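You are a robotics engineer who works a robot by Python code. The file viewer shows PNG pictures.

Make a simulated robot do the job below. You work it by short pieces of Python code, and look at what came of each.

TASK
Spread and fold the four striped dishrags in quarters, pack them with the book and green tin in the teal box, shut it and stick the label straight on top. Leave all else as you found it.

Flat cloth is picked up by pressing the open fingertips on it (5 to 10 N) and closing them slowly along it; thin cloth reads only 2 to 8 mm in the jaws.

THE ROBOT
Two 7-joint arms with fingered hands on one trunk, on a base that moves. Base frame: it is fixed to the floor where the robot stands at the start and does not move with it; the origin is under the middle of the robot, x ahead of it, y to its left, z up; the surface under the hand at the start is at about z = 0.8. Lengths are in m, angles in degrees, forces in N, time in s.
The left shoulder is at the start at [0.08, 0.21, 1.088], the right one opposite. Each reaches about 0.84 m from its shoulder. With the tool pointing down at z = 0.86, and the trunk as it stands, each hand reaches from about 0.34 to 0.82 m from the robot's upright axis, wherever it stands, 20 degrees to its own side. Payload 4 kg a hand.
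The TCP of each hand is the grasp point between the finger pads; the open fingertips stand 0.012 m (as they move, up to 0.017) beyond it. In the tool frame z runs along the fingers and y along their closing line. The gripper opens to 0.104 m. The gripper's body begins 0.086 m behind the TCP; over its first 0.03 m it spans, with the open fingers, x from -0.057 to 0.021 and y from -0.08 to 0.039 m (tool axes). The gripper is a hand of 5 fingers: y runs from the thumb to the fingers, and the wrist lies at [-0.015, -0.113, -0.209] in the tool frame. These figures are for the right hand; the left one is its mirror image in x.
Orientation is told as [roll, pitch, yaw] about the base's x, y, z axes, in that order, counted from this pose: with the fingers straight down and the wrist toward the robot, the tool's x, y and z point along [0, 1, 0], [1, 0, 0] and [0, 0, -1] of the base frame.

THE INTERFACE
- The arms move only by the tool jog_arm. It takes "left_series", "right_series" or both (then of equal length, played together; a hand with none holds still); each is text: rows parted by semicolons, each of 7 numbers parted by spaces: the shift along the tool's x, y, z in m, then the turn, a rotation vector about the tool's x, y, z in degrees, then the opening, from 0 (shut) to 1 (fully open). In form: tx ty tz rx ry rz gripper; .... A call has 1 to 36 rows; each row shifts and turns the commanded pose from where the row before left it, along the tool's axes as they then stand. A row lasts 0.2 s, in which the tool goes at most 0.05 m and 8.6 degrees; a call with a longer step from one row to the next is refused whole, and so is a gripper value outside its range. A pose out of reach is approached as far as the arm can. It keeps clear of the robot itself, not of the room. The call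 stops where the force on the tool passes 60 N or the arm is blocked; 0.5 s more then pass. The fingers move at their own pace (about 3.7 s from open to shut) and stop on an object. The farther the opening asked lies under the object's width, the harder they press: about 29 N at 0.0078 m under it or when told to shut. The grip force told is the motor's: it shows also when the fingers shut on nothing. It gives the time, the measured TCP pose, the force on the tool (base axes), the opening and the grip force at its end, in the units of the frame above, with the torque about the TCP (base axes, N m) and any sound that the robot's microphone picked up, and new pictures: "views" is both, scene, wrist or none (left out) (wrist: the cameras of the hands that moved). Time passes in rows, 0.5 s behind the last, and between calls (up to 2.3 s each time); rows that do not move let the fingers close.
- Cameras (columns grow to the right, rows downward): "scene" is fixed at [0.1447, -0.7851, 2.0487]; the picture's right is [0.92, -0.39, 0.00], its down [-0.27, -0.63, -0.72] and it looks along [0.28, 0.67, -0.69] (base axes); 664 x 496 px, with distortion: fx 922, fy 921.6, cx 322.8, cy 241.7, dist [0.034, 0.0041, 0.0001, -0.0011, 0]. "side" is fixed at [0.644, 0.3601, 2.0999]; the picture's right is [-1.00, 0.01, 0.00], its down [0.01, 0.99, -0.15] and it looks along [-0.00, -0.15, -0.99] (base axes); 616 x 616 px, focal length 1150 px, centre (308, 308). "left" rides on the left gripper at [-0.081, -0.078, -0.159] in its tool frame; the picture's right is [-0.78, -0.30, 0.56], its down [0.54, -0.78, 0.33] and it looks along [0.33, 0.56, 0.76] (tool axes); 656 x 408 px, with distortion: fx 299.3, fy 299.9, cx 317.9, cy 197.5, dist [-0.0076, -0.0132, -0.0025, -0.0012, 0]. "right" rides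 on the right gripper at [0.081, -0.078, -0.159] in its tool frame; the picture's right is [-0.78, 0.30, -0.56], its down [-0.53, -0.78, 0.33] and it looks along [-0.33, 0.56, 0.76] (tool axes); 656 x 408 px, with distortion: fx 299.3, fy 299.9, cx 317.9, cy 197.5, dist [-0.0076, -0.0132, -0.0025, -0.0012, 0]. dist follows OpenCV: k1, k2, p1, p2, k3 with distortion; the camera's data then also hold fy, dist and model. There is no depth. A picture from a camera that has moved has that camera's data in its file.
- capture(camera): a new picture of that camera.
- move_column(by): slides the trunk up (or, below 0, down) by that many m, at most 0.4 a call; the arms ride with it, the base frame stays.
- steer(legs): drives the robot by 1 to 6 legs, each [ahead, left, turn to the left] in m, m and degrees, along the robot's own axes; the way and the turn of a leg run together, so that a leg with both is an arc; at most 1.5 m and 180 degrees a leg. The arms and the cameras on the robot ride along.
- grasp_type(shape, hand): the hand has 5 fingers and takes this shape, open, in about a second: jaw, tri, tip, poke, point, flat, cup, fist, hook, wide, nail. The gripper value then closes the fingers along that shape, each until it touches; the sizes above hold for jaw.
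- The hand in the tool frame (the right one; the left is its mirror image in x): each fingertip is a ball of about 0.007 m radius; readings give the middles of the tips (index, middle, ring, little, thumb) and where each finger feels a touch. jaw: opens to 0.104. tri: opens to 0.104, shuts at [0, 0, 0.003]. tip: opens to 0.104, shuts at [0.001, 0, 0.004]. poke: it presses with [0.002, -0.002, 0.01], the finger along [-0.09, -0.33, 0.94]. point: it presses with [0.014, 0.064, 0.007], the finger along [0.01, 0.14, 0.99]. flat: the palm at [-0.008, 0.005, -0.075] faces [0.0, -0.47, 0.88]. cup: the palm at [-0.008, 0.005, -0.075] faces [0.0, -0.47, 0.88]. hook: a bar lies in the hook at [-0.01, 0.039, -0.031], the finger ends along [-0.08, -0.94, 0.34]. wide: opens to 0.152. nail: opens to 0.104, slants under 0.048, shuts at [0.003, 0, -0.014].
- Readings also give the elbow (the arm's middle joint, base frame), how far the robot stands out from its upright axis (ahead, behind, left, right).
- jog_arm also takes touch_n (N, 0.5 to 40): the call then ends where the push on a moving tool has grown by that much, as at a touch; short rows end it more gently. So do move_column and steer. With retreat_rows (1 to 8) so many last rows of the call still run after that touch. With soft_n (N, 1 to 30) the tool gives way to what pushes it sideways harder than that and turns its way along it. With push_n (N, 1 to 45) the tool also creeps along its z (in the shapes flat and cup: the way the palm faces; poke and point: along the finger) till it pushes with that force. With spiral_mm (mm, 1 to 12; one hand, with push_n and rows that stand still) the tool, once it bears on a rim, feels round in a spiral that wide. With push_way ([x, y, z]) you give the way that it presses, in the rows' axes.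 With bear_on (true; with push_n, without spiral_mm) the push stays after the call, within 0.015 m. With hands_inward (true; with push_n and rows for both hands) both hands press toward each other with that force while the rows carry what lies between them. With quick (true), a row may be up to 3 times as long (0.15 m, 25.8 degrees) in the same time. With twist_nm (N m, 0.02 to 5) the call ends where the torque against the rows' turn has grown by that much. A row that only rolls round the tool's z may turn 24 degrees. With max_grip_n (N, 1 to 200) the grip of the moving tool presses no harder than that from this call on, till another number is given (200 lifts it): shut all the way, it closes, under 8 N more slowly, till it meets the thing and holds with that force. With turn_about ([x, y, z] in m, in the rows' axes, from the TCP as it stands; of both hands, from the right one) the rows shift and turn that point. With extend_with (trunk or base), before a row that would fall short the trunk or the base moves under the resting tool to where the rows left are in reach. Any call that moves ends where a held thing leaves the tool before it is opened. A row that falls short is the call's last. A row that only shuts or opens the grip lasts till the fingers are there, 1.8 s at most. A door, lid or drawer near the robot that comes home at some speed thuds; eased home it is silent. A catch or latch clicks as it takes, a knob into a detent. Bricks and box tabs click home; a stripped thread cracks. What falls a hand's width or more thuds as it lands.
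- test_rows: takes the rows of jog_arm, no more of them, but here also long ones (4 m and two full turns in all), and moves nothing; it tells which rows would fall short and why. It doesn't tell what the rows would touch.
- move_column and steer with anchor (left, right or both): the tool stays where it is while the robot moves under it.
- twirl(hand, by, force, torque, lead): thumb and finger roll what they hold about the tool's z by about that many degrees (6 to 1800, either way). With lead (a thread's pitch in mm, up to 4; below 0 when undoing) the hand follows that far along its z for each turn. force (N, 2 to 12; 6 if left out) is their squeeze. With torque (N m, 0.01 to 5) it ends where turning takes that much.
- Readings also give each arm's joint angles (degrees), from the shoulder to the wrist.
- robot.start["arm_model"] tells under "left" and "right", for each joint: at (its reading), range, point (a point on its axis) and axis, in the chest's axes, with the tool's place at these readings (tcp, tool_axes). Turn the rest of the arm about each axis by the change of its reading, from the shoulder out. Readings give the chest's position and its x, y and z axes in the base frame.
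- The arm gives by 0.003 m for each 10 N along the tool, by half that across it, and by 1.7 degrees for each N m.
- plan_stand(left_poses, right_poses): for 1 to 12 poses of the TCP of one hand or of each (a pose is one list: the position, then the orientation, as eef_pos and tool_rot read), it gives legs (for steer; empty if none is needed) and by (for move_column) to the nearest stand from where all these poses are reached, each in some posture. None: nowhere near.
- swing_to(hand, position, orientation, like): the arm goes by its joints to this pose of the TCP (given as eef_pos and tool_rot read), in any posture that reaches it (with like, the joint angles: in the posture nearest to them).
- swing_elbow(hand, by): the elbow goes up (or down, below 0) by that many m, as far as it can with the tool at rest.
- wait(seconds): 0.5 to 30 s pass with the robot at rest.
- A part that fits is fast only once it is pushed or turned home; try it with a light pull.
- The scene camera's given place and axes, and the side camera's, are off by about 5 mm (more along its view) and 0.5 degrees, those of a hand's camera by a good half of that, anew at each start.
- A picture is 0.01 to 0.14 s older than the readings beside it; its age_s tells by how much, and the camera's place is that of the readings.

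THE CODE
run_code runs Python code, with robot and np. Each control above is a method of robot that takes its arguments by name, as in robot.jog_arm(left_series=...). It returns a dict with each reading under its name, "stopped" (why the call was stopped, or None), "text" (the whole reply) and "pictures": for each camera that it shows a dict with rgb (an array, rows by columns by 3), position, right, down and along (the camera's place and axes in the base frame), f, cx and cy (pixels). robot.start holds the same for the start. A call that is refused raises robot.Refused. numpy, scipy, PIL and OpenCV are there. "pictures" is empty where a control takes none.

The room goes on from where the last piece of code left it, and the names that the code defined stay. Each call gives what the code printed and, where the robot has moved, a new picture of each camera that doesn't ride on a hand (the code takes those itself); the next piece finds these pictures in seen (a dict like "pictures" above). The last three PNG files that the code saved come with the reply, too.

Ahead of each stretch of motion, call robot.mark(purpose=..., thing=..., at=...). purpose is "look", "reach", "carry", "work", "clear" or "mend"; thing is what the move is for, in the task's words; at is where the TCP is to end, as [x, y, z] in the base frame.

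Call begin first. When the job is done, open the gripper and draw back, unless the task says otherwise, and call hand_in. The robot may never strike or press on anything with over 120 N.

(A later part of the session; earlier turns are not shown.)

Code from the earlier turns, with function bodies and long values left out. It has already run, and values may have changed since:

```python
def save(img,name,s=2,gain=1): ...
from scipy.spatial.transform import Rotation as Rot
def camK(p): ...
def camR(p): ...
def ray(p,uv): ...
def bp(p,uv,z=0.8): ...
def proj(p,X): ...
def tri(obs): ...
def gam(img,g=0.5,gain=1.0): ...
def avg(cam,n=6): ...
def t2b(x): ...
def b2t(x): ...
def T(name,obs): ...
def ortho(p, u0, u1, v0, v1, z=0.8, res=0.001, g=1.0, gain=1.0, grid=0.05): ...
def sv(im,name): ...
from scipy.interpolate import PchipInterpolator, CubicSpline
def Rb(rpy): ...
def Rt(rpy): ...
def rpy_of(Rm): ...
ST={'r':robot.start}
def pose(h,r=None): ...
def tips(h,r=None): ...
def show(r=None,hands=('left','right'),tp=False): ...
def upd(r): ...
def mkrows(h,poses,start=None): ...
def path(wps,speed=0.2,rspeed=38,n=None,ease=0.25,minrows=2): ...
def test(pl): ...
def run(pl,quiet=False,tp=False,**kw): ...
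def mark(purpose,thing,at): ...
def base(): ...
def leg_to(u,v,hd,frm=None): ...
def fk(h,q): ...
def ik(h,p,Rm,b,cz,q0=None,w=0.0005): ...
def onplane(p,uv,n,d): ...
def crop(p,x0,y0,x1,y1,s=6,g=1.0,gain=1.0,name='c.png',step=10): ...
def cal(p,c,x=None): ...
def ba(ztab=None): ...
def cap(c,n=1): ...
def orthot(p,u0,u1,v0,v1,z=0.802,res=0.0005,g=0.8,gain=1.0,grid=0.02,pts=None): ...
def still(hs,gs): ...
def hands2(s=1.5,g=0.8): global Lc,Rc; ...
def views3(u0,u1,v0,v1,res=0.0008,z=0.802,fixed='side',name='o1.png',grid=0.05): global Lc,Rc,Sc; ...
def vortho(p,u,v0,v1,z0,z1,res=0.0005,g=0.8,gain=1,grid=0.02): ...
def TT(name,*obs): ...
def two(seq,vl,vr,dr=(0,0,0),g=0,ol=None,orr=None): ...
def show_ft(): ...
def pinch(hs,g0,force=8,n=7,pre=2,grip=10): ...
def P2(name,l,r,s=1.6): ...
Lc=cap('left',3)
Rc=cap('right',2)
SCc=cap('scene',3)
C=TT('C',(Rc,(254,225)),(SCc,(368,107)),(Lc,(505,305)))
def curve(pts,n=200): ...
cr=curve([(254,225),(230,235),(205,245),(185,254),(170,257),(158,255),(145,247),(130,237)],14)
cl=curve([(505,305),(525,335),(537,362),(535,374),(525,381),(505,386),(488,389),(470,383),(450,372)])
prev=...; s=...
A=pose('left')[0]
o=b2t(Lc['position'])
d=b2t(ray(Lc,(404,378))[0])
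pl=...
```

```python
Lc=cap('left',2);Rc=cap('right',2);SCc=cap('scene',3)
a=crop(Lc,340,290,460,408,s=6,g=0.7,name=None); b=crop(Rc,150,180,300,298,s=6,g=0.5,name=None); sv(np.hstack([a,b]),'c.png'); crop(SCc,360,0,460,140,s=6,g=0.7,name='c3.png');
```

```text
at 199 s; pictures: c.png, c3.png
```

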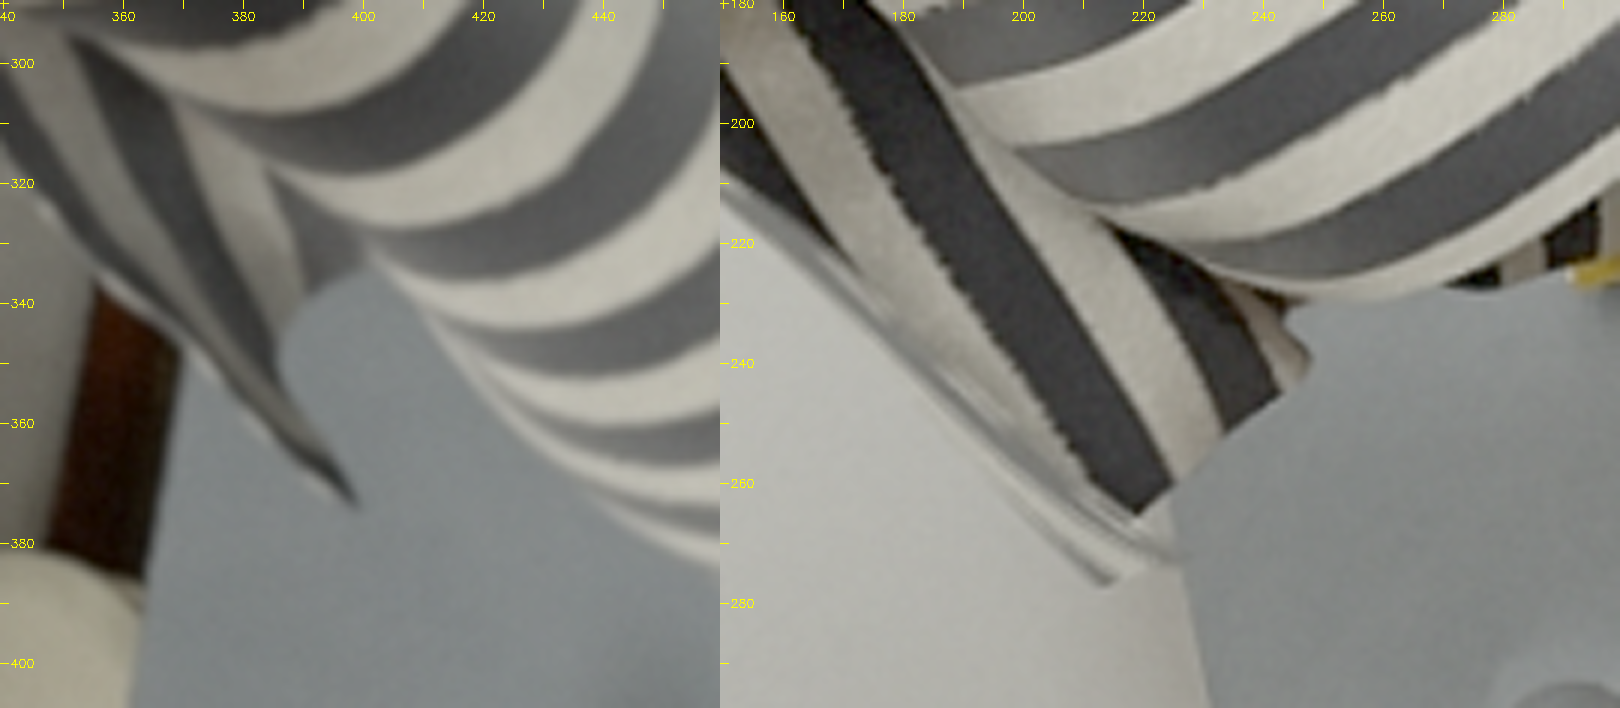

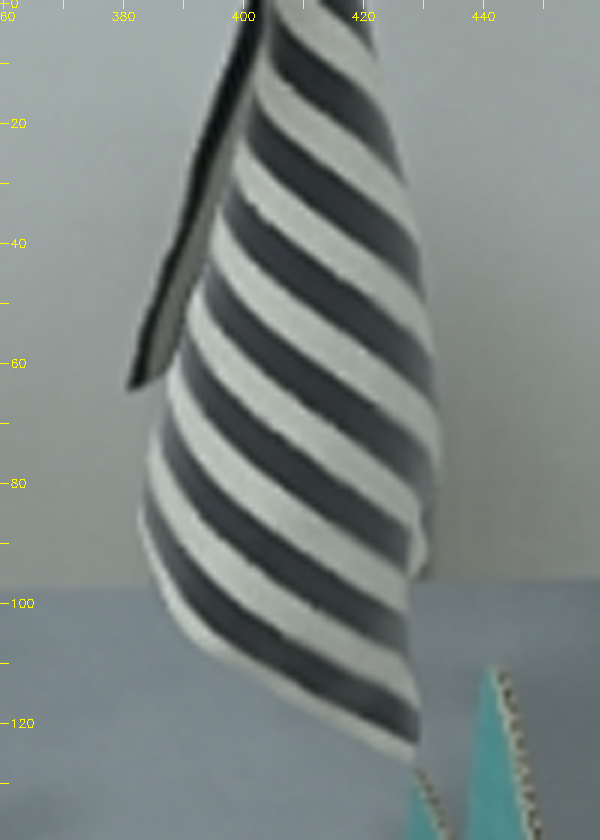

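```python
D=TT('D',(Lc,(399,375)),(Rc,(214,277)),(SCc,(381,64.5)))
TT('D2',(Rc,(214,277)),(SCc,(381,64.5)))
TT('e2',(Lc,(386,350)),(Rc,(225,260)));TT('e3',(Lc,(390,339)),(Rc,(233,252)));TT('e4',(Lc,(401,334)),(Rc,(243,245)))
print(np.linalg.norm(D-pose('left')[0]))
```

```text
D [0.5739 0.9717 0.9845] [[-6.7, -4.6], [11.6, -4.4], [-1.7, -1.6]]
D2 [0.5793 0.9809 0.9816] [[6.6, 0.8], [0.5, -2.9]]
e2 [0.5927 0.9748 0.987 ] [[5.3, 0.8], [-5.7, 2.7]]
e3 [0.6054 0.971  0.9819] [[8.1, 1.4], [-8.5, 3.8]]
e4 [0.6136 0.9618 0.9751] [[8.2, 1.6], [-8.2, 3.7]]
0.21772121909182401
at 199 s; pictures: none, as the robot has not moved
```

```python
Rg=Rt((76,0,-62)); goal=np.array([0.597,0.972,1.003])
pl=path({'right':[(goal-0.10*Rg[:,2]+[0,-0.005,-0.01],Rg,0.44),(goal-0.055*Rg[:,2],Rg,0.42)]},speed=0.07,rspeed=22)
test(pl);run(pl,tp=True)
fr=[]
for i in range(3):
    Lc=cap('left');Rc=cap('right')
    fr.append(np.hstack([crop(Lc,330,280,480,408,s=3,g=0.7,name=None),crop(Rc,200,190,380,318,s=3,g=0.6,name=None)]))
sv(np.vstack(fr),'c.png')
```

```text
TEST 9 rows: every row is in reach
right fingertips at the last pose, as now bent (base frame): [[0.865, 0.651, 1.021], [0.861, 0.649, 1.004], [0.853, 0.648, 0.989], [0.838, 0.645, 0.977], [0.855, 0.717, 1.015]]
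t 201.1 stopped: None | base [-0.0188  0.9401] -0.2 chest z 1.2306
  right [0.5497 0.948  1.0168] [ 75.8  -0.1 -62. ] F [-1.7  0.2 -2.9] w 0.044 gf 0.1 q [  91  -26 -117   94  -75  -41  132] elb [0.04 0.85 0.96]
    tips [[0.5679, 0.9256, 1.0214], [0.5642, 0.9233, 1.0053], [0.558, 0.9185, 0.9886], [0.5448, 0.9094, 0.9779], [0.5384, 0.9759, 1.0162]]
  > right joints allow a turn about the tool's z of: [90.0, -60.0]
at 201 s; pictures: scene, side, c.png
```

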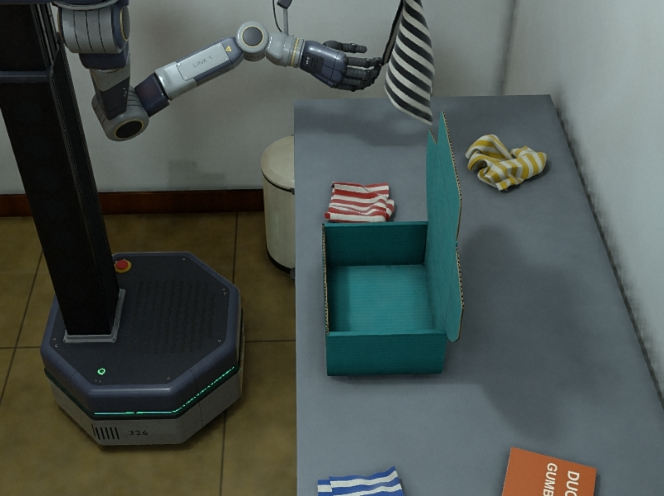

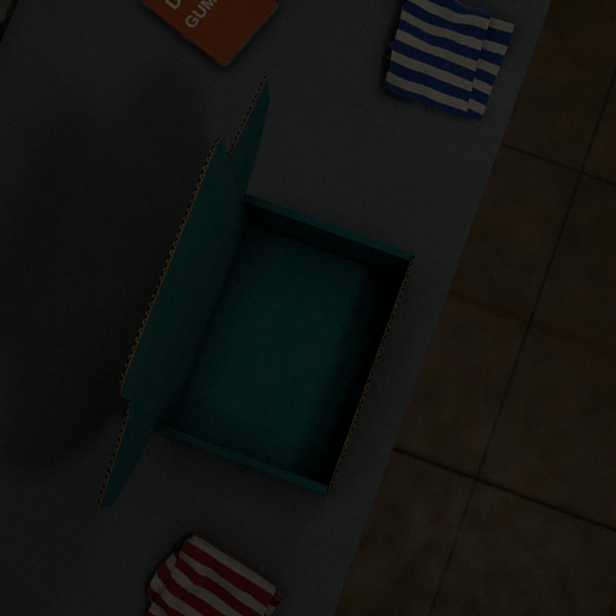

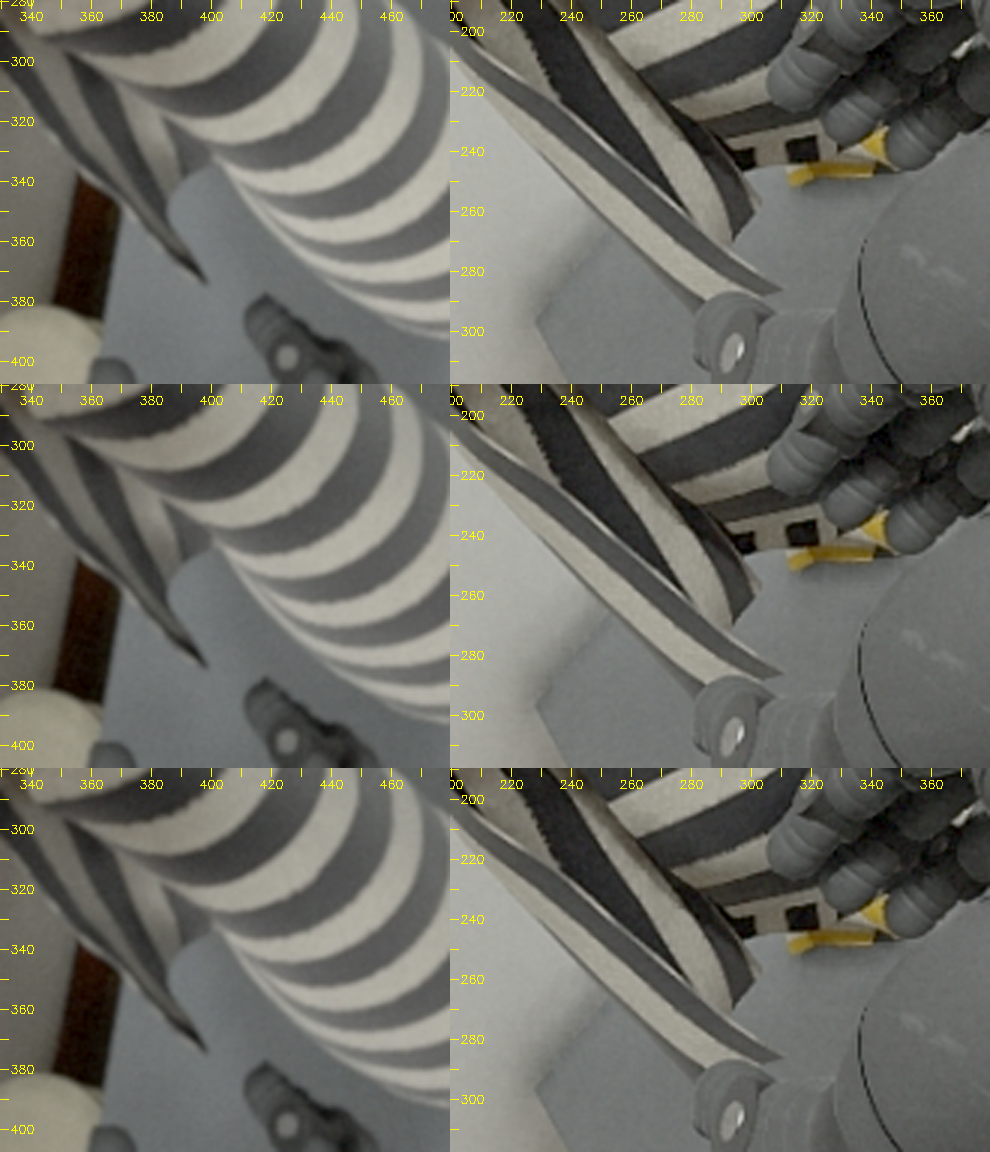

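```python
D=TT('D',(Lc,(399,374)),(Rc,(310,286)),(SCc,(381,64.5)))
TT('D lr',(Lc,(399,374)),(Rc,(310,286)))
TT('e3',(Lc,(390,339)),(Rc,(294,269)));TT('e4',(Lc,(401,334)),(Rc,(301,258)))
p,Rm=pose('right'); print('D in tool',Rm.T@(D-p))
print(proj(Lc,t2b(tips('right'))),proj(Rc,t2b(tips('right'))))
```

```text
D [0.5747 0.9676 0.9823] [[-1.5, -3.2], [1.2, -1.5], [-1.3, 0.4]]
D lr [0.5726 0.9672 0.9828] [[-1.7, -1.1], [2.4, -1.0]]
e3 [0.6019 0.972  0.9886] [[4.8, 3.0], [-6.8, 2.3]]
e4 [0.6096 0.9616 0.9843] [[5.1, 3.3], [-6.8, 2.2]]
D in tool [-0.0258 -0.0056  0.0387]
[[419.4253 383.0707]
 [428.3907 390.6271]
 [439.5897 401.57  ]
 [452.3948 421.6892]
 [368.5861 403.8622]] [[317.2944 214.7116]
 [335.3974 226.2073]
 [357.0173 235.8071]
 [383.4086 239.0466]
 [296.9778 296.6741]]
at 201 s; pictures: none, as the robot has not moved
```

```python
p,Rm=pose('right')
tgt=p+Rm@np.array([-0.004,0.0,0.057])
pl=path({'right':[(tgt,Rm,0.36)]},speed=0.06)
pl['right']+=[(tgt,Rm,g) for g in (0.24,0.12,0,0)]
run(pl,tp=True,max_grip_n=10)
hands2(1.6)
```

```text
t 205.7 stopped: None | base [-0.0188  0.9401] -0.2 chest z 1.2307
  right [0.5979 0.9727 0.9985] [ 75.8  -0.1 -62. ] F [-1.   1.3 -3.9] w 0.0073 gf 9.5 q [  99  -38 -113   80  -91  -30  138] elb [0.07 0.91 0.99]
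    tips [[0.6063, 0.9684, 1.0032], [0.6019, 0.9647, 0.9874], [0.595, 0.9637, 0.9717], [0.5825, 0.954, 0.9615], [0.597, 0.9764, 0.9982]]
  > left_mean force: [0.2, 2.76, 0.7]
  > right_mean force: [-0.67, 1.43, -3.72]
  > right joints allow a turn about the tool's z of: [60.0, -40.0]
at 206 s; pictures: scene, side, hands.png
```

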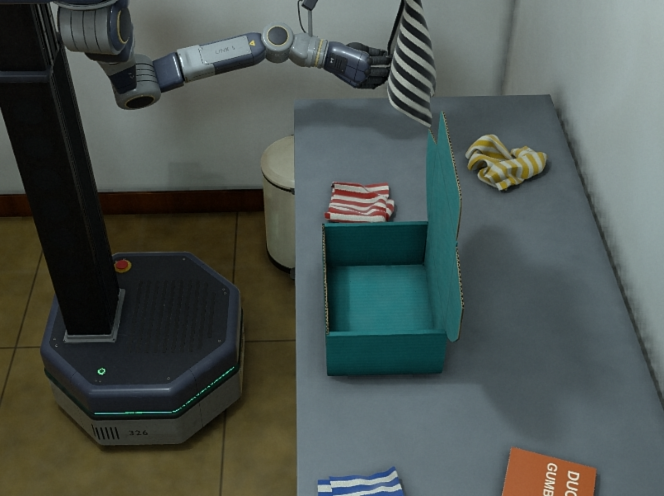

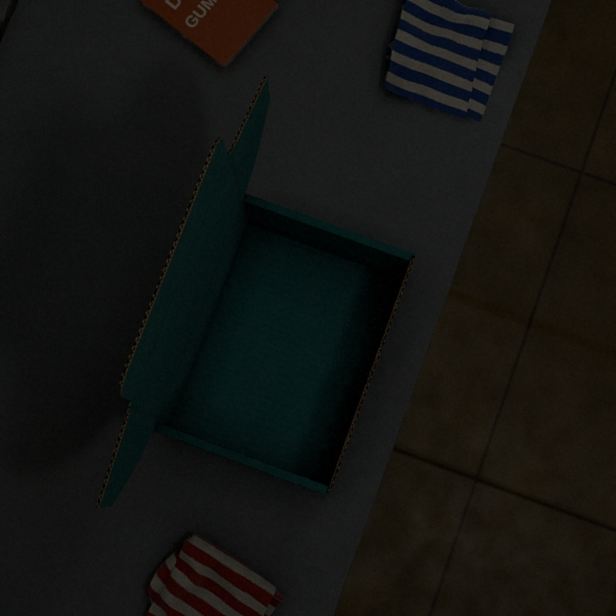

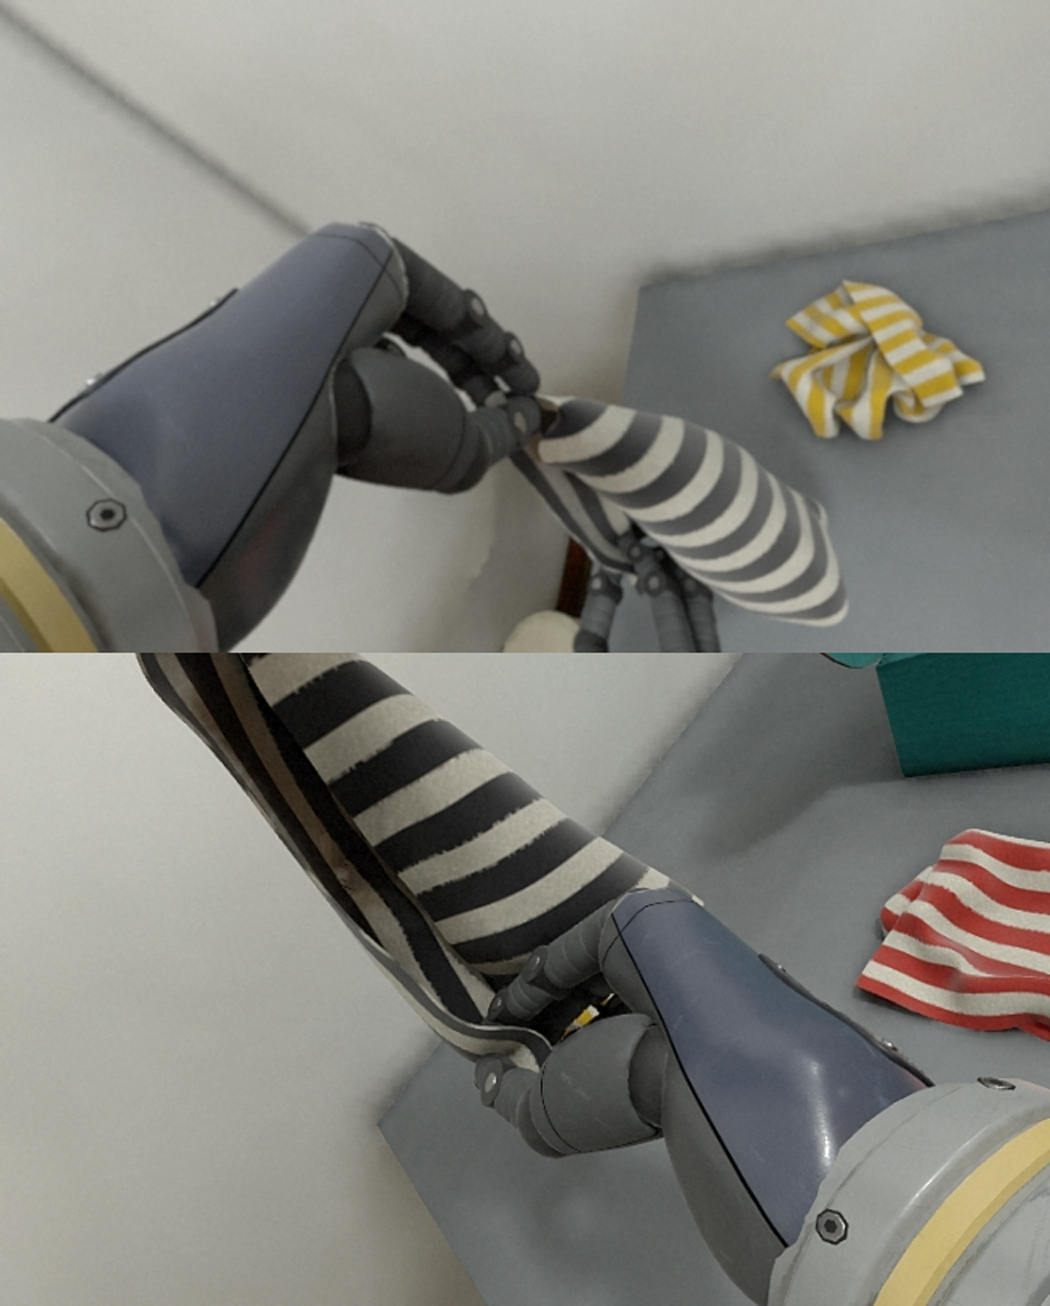

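```python
mark('work','spread the black striped dishrag',(0.68,0.859,1.09))
pl=path({'left':[((0.64,0.96,1.19),(0,-14,30),0),((0.66,1.02,1.18),(0,-12,28),0),((0.67,1.05,1.14),(0,-8,25),0),((0.68,1.055,1.09),(0,-5,22),0)],
         'right':[((0.565,0.94,1.01),(68,0,-45),0),((0.60,0.90,1.04),(52,0,-22),0),((0.65,0.87,1.07),(34,0,0),0),((0.68,0.859,1.09),(20,0,12),0)]},speed=0.09,rspeed=25)
print([round(np.linalg.norm(a[0]-b[0]),3) for a,b in zip(pl['left'],pl['right'])])
test(pl)
```

```text
[np.float64(0.199), np.float64(0.198), np.float64(0.197), np.float64(0.196), np.float64(0.196), np.float64(0.196), np.float64(0.196), np.float64(0.194), np.float64(0.193), np.float64(0.193), np.float64(0.193), np.float64(0.194), np.float64(0.194), np.float64(0.194), np.float64(0.194), np.float64(0.194), np.float64(0.195), np.float64(0.194), np.float64(0.194), np.float64(0.194), np.float64(0.194), np.float64(0.194), np.float64(0.195), np.float64(0.196), np.float64(0.196)]
TEST 25 rows: right hand would fall short: row 10, 11, 12, 13, 14, 15, 16, 17, 18, 19, 20, 21, 22, 23, 24 (row 10: joint 1 at its end (1 is at the shoulder); short by 0.011 m and 5.0 degrees; another posture of the arm reaches the last pose; with extend_with the robot looks for a place from which the rows are in reach)
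left fingertips at the last pose, as now bent (base frame): [[1.025, 0.729, 1.085], [1.024, 0.746, 1.086], [1.017, 0.762, 1.09], [1.018, 0.778, 1.102], [1.011, 0.735, 1.087]]
right fingertips at the last pose, as now bent (base frame): [[0.955, 0.559, 1.088], [0.952, 0.543, 1.083], [0.947, 0.526, 1.08], [0.946, 0.508, 1.086], [0.942, 0.555, 1.089]]
at 206 s; pictures: scene, side
```

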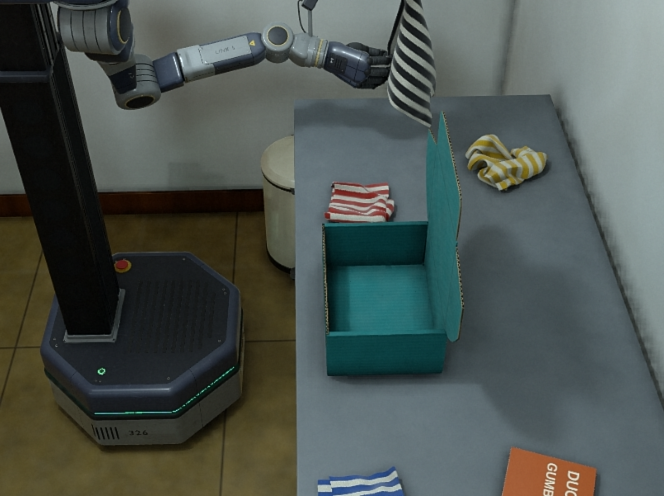

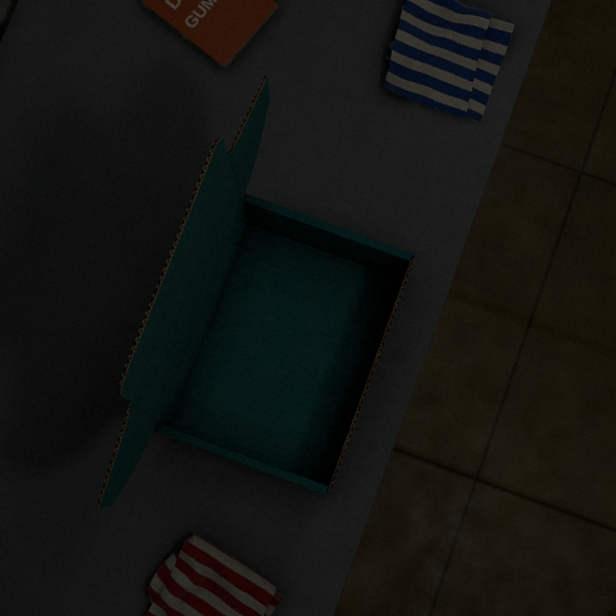

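```python
def jac(h,q):
    a,B,_=fk(h,q);J=np.zeros((6,7))
    for i in range(7):
        d=np.array(q,float);d[i]+=0.01;a2,B2,_=fk(h,d)
        J[:3,i]=(a2-a)/0.01*10;J[3:,i]=Rot.from_matrix(B2@B.T).as_rotvec()/0.01*2
    return J
def selfmotion(h,q,sign,steps=30,step=8):
    q=np.array(q,float);a0,B0,_=fk(h,q);prev=None;out=[]
    b=base();cz=ST['r']['chest position'][2];C=Rot.from_euler('z',b[2],degrees=True).as_matrix();o=np.array([b[0]+0.004,b[1],cz])
    for k in range(steps):
        n=np.linalg.svd(jac(h,q))[2][-1]
        if prev is None: n=n*sign*np.sign(n[2])
        elif n@prev<0: n=-n
        prev=n;q=q+step*n
        for _ in range(4):
            a,B,pts=fk(h,q);e=np.r_[(a0-a)*10,Rot.from_matrix(B0@B.T).as_rotvec()*2];q=q+np.linalg.pinv(jac(h,q))@e
        out.append((np.round(q).astype(int),np.round(C@pts[3]+o,2)))
    return out
q=ST['r']['right_joint angles']
for s in (1,-1):
    print('dir',s)
    for x in selfmotion('right',q,s,steps=22,step=12)[::2]: print(*x)
```

```text
dir 1
[  97  -42 -106   80  -97  -25  139] [0.07 0.93 1.01]
[  95  -51  -94   80 -112  -17  145] [0.06 0.96 1.04]
[  95  -56  -87   80 -130  -12  157] [0.06 0.98 1.07]
[  95  -60  -83   80 -149  -10  171] [0.07 0.99 1.08]
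[  95  -63  -80   80 -167   -9  186] [0.07 1.   1.1 ]
[  96  -65  -78   80 -185   -9  201] [0.07 1.   1.11]
[  97  -67  -75   80 -203   -9  217] [0.08 1.01 1.12]
[  97  -70  -72   80 -221  -11  232] [0.08 1.01 1.14]
[  99  -75  -67   80 -239  -14  245] [0.09 1.02 1.16]
[ 103  -81  -59   80 -257  -21  254] [0.11 1.02 1.2 ]
[ 109  -89  -47   80 -271  -32  256] [0.15 1.02 1.24]
dir -1
[ 103  -34 -121   80  -85  -34  139] [0.08 0.89 0.98]
[ 112  -28 -139   80  -78  -42  141] [0.1  0.85 0.96]
[ 124  -25 -157   80  -72  -48  143] [0.12 0.82 0.95]
[ 138  -23 -176   80  -67  -53  145] [0.14 0.8  0.95]
[ 151  -24 -194   80  -62  -58  148] [0.16 0.77 0.95]
[ 164  -26 -213   80  -57  -63  152] [0.18 0.75 0.95]
[ 175  -31 -231   80  -50  -69  156] [0.21 0.73 0.97]
[ 182  -39 -248   80  -42  -75  163] [0.24 0.7  0.99]
[ 186  -49 -263   80  -31  -81  171] [0.28 0.68 1.03]
[ 186  -60 -276   80  -19  -86  181] [0.32 0.68 1.08]
[ 184  -71 -289   80   -6  -89  192] [0.35 0.69 1.14]
at 206 s; pictures: none, as the robot has not moved
```

```python
pl=path({'left':[((0.59,0.93,1.185),(0,-15,30),0),((0.55,0.935,1.172),(0,-15,30),0),((0.545,0.98,1.15),(0,-13,28),0),((0.60,1.035,1.125),(0,-9,25),0),((0.68,1.055,1.09),(0,-5,22),0)],
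         'right':[((0.535,0.925,1.0),(76,0,-58),0),((0.485,0.875,1.0),(74,0,-45),0),((0.50,0.84,1.025),(56,0,-15),0),((0.58,0.85,1.07),(34,0,3),0),((0.68,0.859,1.09),(20,0,12),0)]},speed=0.11,rspeed=30)
print(np.round([np.linalg.norm(a[0]-b[0]) for a,b in zip(pl['left'],pl['right'])],3))
test(pl)
```

```text
[0.199 0.198 0.197 0.196 0.195 0.193 0.193 0.193 0.193 0.193 0.193 0.193 0.192 0.193 0.193 0.193 0.193 0.192 0.192 0.192 0.193 0.194 0.194 0.195 0.196 0.196
 0.196 0.196 0.196 0.196]
TEST 30 rows: every row is in reach
left fingertips at the last pose, as now bent (base frame): [[1.025, 0.729, 1.085], [1.024, 0.746, 1.086], [1.017, 0.762, 1.089], [1.018, 0.778, 1.102], [1.011, 0.735, 1.087]]
right fingertips at the last pose, as now bent (base frame): [[0.954, 0.559, 1.088], [0.952, 0.543, 1.083], [0.947, 0.526, 1.08], [0.946, 0.508, 1.086], [0.942, 0.555, 1.089]]
at 206 s; pictures: scene, side
```

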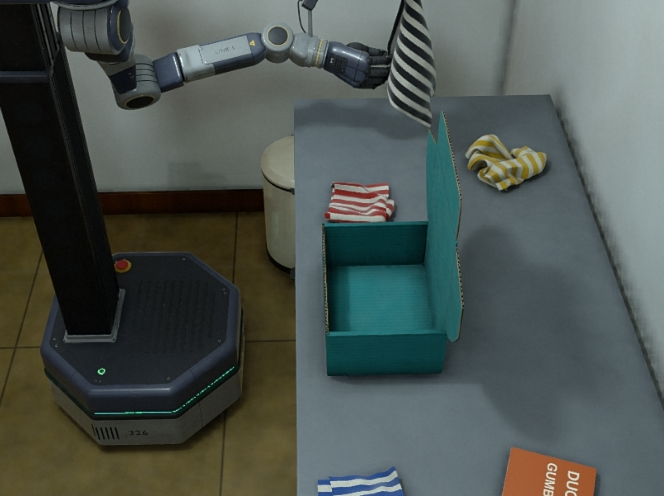

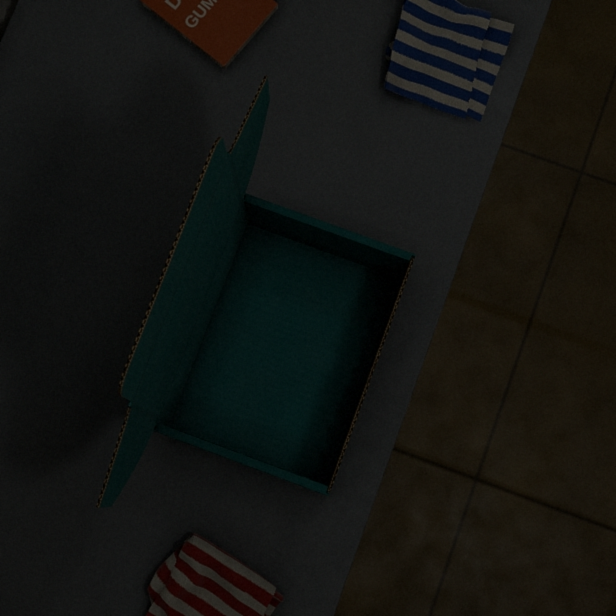

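```python
run(pl,tp=True)
hands2(1.6)
```

```text
t 212.5 stopped: None | base [-0.0188  0.9401] -0.2 chest z 1.2316
  left [0.6809 1.0538 1.0893] [ 0.1 -4.9 21.9] F [-0.4 -0.8  0.8] w 0.0 gf 9.6 q [ 13  94 -83  57  51 -80  66] elb [0.35 1.24 1.25]
    tips [[0.6914, 1.0503, 1.0852], [0.6828, 1.0667, 1.0865], [0.6717, 1.0799, 1.0896], [0.6654, 1.0942, 1.1023], [0.6768, 1.0516, 1.0864]]
  right [0.6804 0.8599 1.0898] [20.3  0.2 12.1] F [-1.1  2.2 -1.1] w 0.005 gf 10.9 q [  9  73 -28  50  45 -79  12] elb [0.34 0.68 1.13]
    tips [[0.6876, 0.8693, 1.0881], [0.6896, 0.8519, 1.0833], [0.6892, 0.8346, 1.0795], [0.6961, 0.8176, 1.0857], [0.6768, 0.8603, 1.0893]]
  > left joints allow a turn about the tool's z of: [100.0, -50.0]
  > right joints allow a turn about the tool's z of: [70.0, -50.0]
at 213 s; pictures: scene, side, hands.png
```

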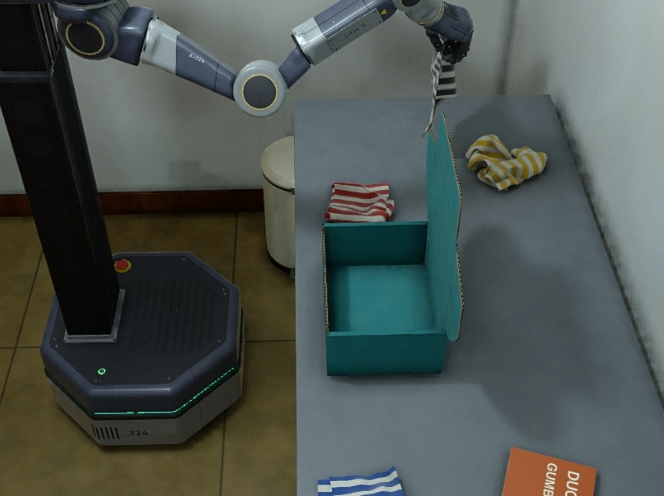

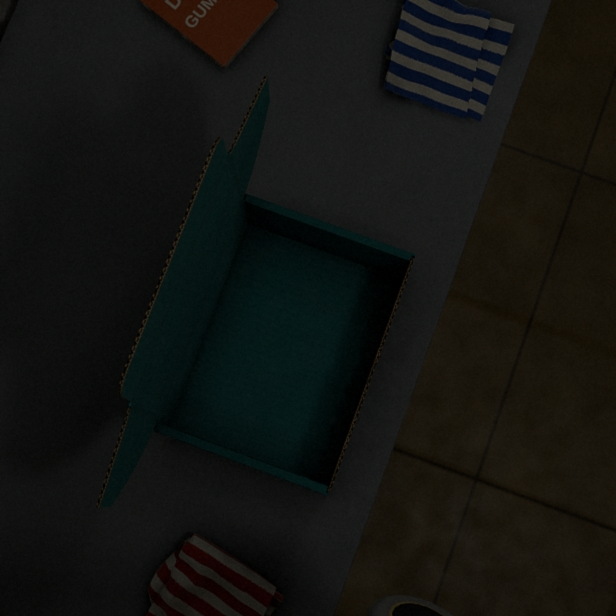

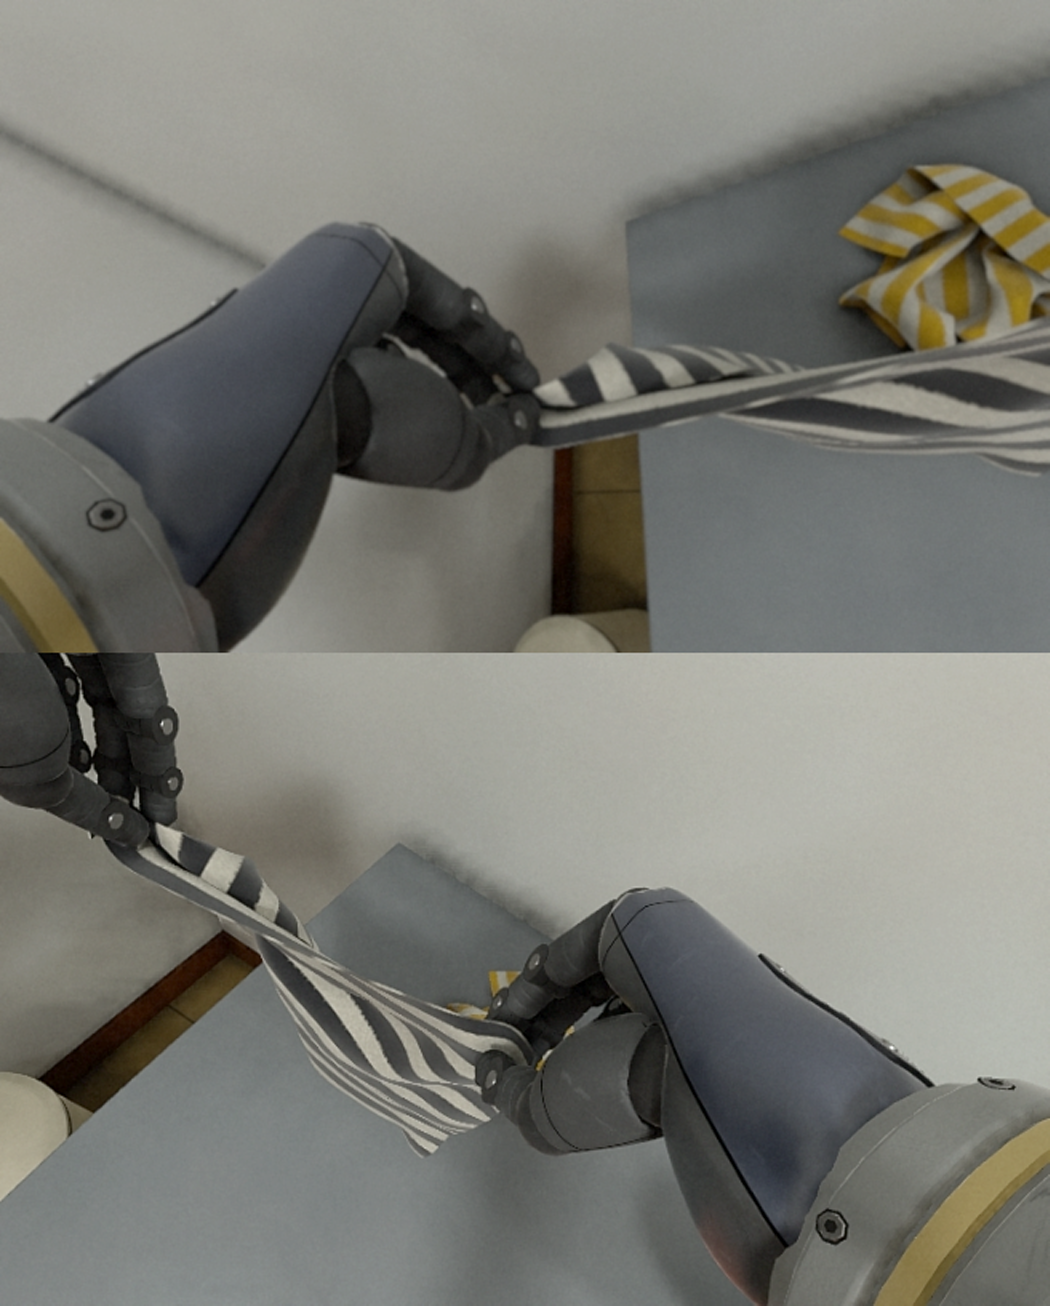

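```python
SCc=cap('scene',3)
print('C',b2t(bp(Rc,(427/1.6,(1157-653)/1.6),0.86)),'left end',b2t(bp(Rc,(305/1.6,(1050-653)/1.6),0.86)))
a=crop(Rc,50,80,340,330,s=4,g=0.7,name='c.png',step=20); crop(Lc,320,180,656,320,s=4,g=0.7,name='c2.png',step=20); crop(SCc,400,20,490,150,s=7,g=0.7,name='c3.png');
```

```text
C [0.675  0.8646 0.86  ] left end [0.6901 0.9987 0.86  ]
at 215 s; pictures: c.png, c2.png, c3.png
```

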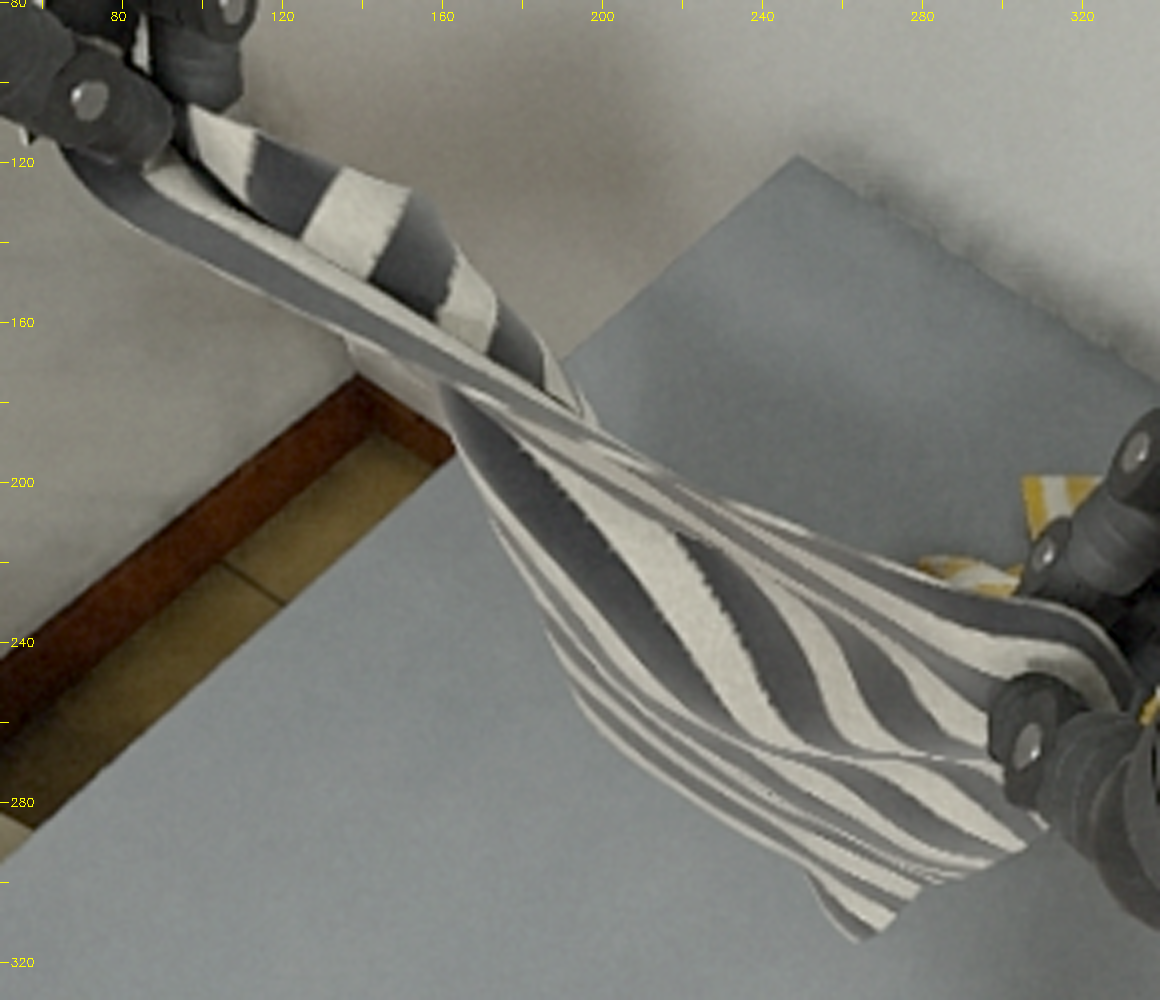

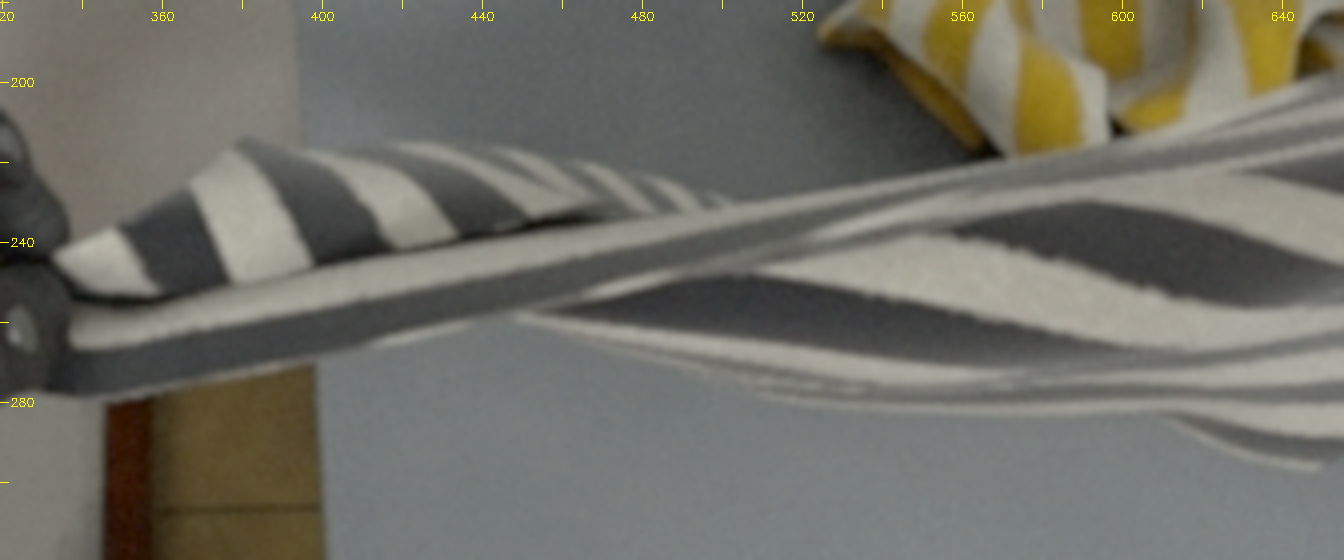

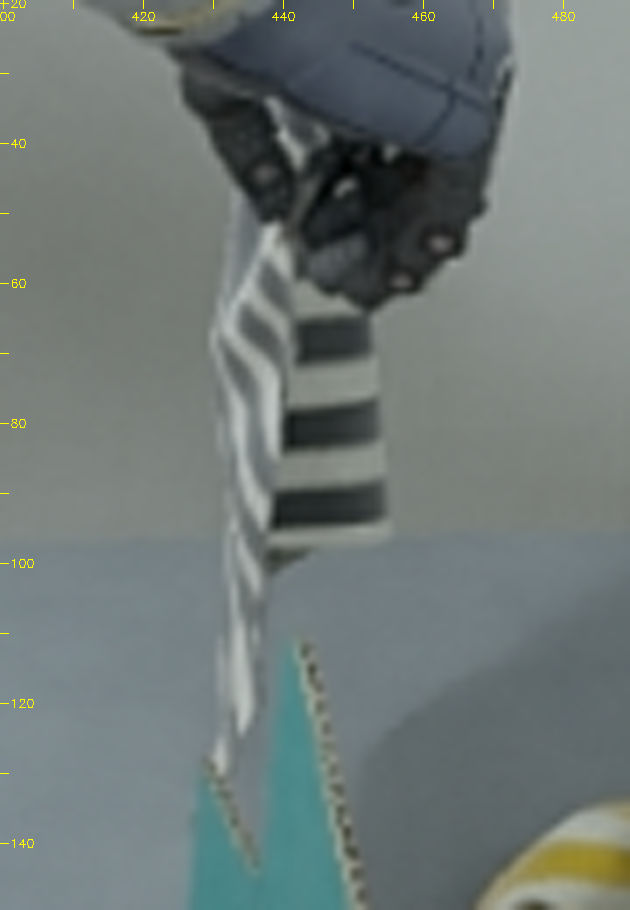

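```python
mark('work','spread the black striped dishrag',(0.44,1.055,0.83))
pl=path({'left':[((0.705,1.056,1.07),(0,-5,42),0),((0.675,1.056,1.025),(0,-5,55),0),((0.61,1.056,0.975),(0,-5,55),0)],
         'right':[((0.705,0.859,1.07),(28,0,12),0),((0.675,0.859,1.025),(35,0,12),0),((0.61,0.859,0.975),(35,0,12),0)]},speed=0.10,rspeed=28)
test(pl)
```

```text
TEST 14 rows: every row is in reach
left fingertips at the last pose, as now bent (base frame): [[0.962, 0.761, 0.971], [0.951, 0.775, 0.973], [0.937, 0.785, 0.975], [0.928, 0.799, 0.987], [0.948, 0.759, 0.973]]
right fingertips at the last pose, as now bent (base frame): [[0.89, 0.583, 0.975], [0.885, 0.569, 0.966], [0.88, 0.554, 0.958], [0.879, 0.535, 0.96], [0.877, 0.579, 0.974]]
at 215 s; pictures: scene, side
```

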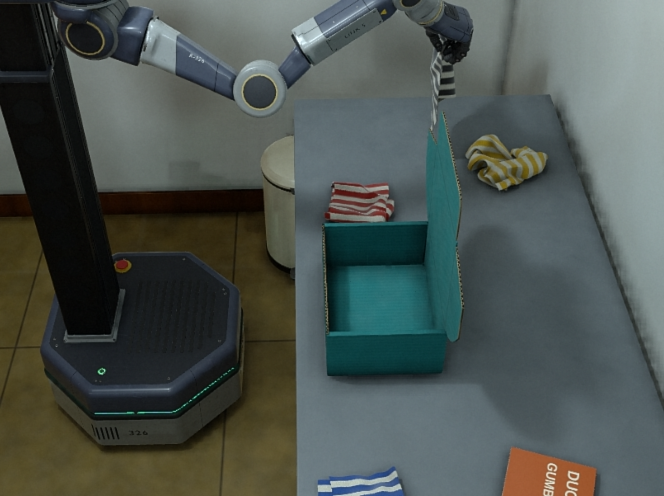

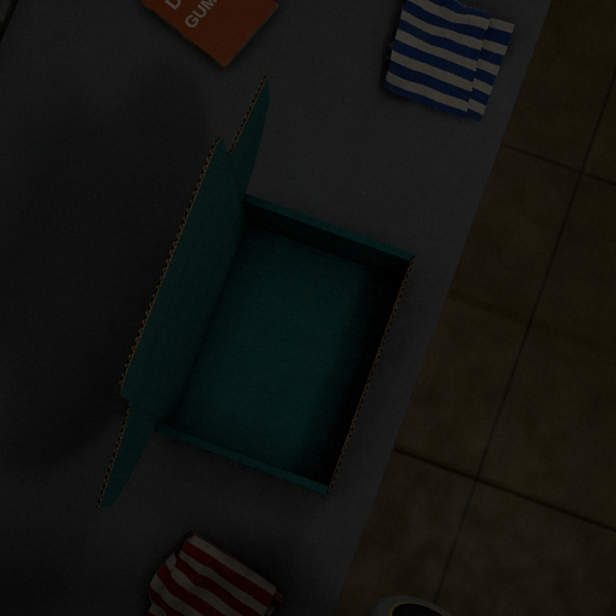

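```python
pl=path({'left':[((0.705,1.056,1.07),(0,-5,57),0)],'right':[((0.705,0.859,1.07),(35,0,12),0)]},speed=0.10,rspeed=28)
test(pl);run(pl)
hands2(1.3); SCc=cap('scene',2); crop(SCc,400,20,490,150,s=6,g=0.7,name='c3.png');
```

```text
TEST 9 rows: every row is in reach
left fingertips at the last pose, as now bent (base frame): [[1.051, 0.728, 1.066], [1.039, 0.741, 1.068], [1.025, 0.751, 1.07], [1.016, 0.764, 1.082], [1.037, 0.725, 1.068]]
right fingertips at the last pose, as now bent (base frame): [[0.978, 0.549, 1.07], [0.973, 0.535, 1.061], [0.968, 0.52, 1.054], [0.967, 0.501, 1.055], [0.965, 0.545, 1.07]]
t 217.6 stopped: None | base [-0.0188  0.9401] -0.2 chest z 1.2311
  left [0.7055 1.0558 1.0699] [-0.3 -4.7 57.3] F [-1.7 -1.5  0.5] w 0.0 gf 10.2 q [-12  94 -86  14  46 -89  83] elb [0.36 1.11 1.25]
  right [0.7048 0.8582 1.0699] [34.7 -0.1 12.2] F [-0.2  2.7 -0.9] w 0.005 gf 9.7 q [  8  73 -20  36  54 -72   3] elb [0.34 0.68 1.13]
  > left joints allow a turn about the tool's z of: [120.0, 0.0]
  > right joints allow a turn about the tool's z of: [60.0, -30.0]
at 219 s; pictures: scene, side, hands.png, c3.png
```

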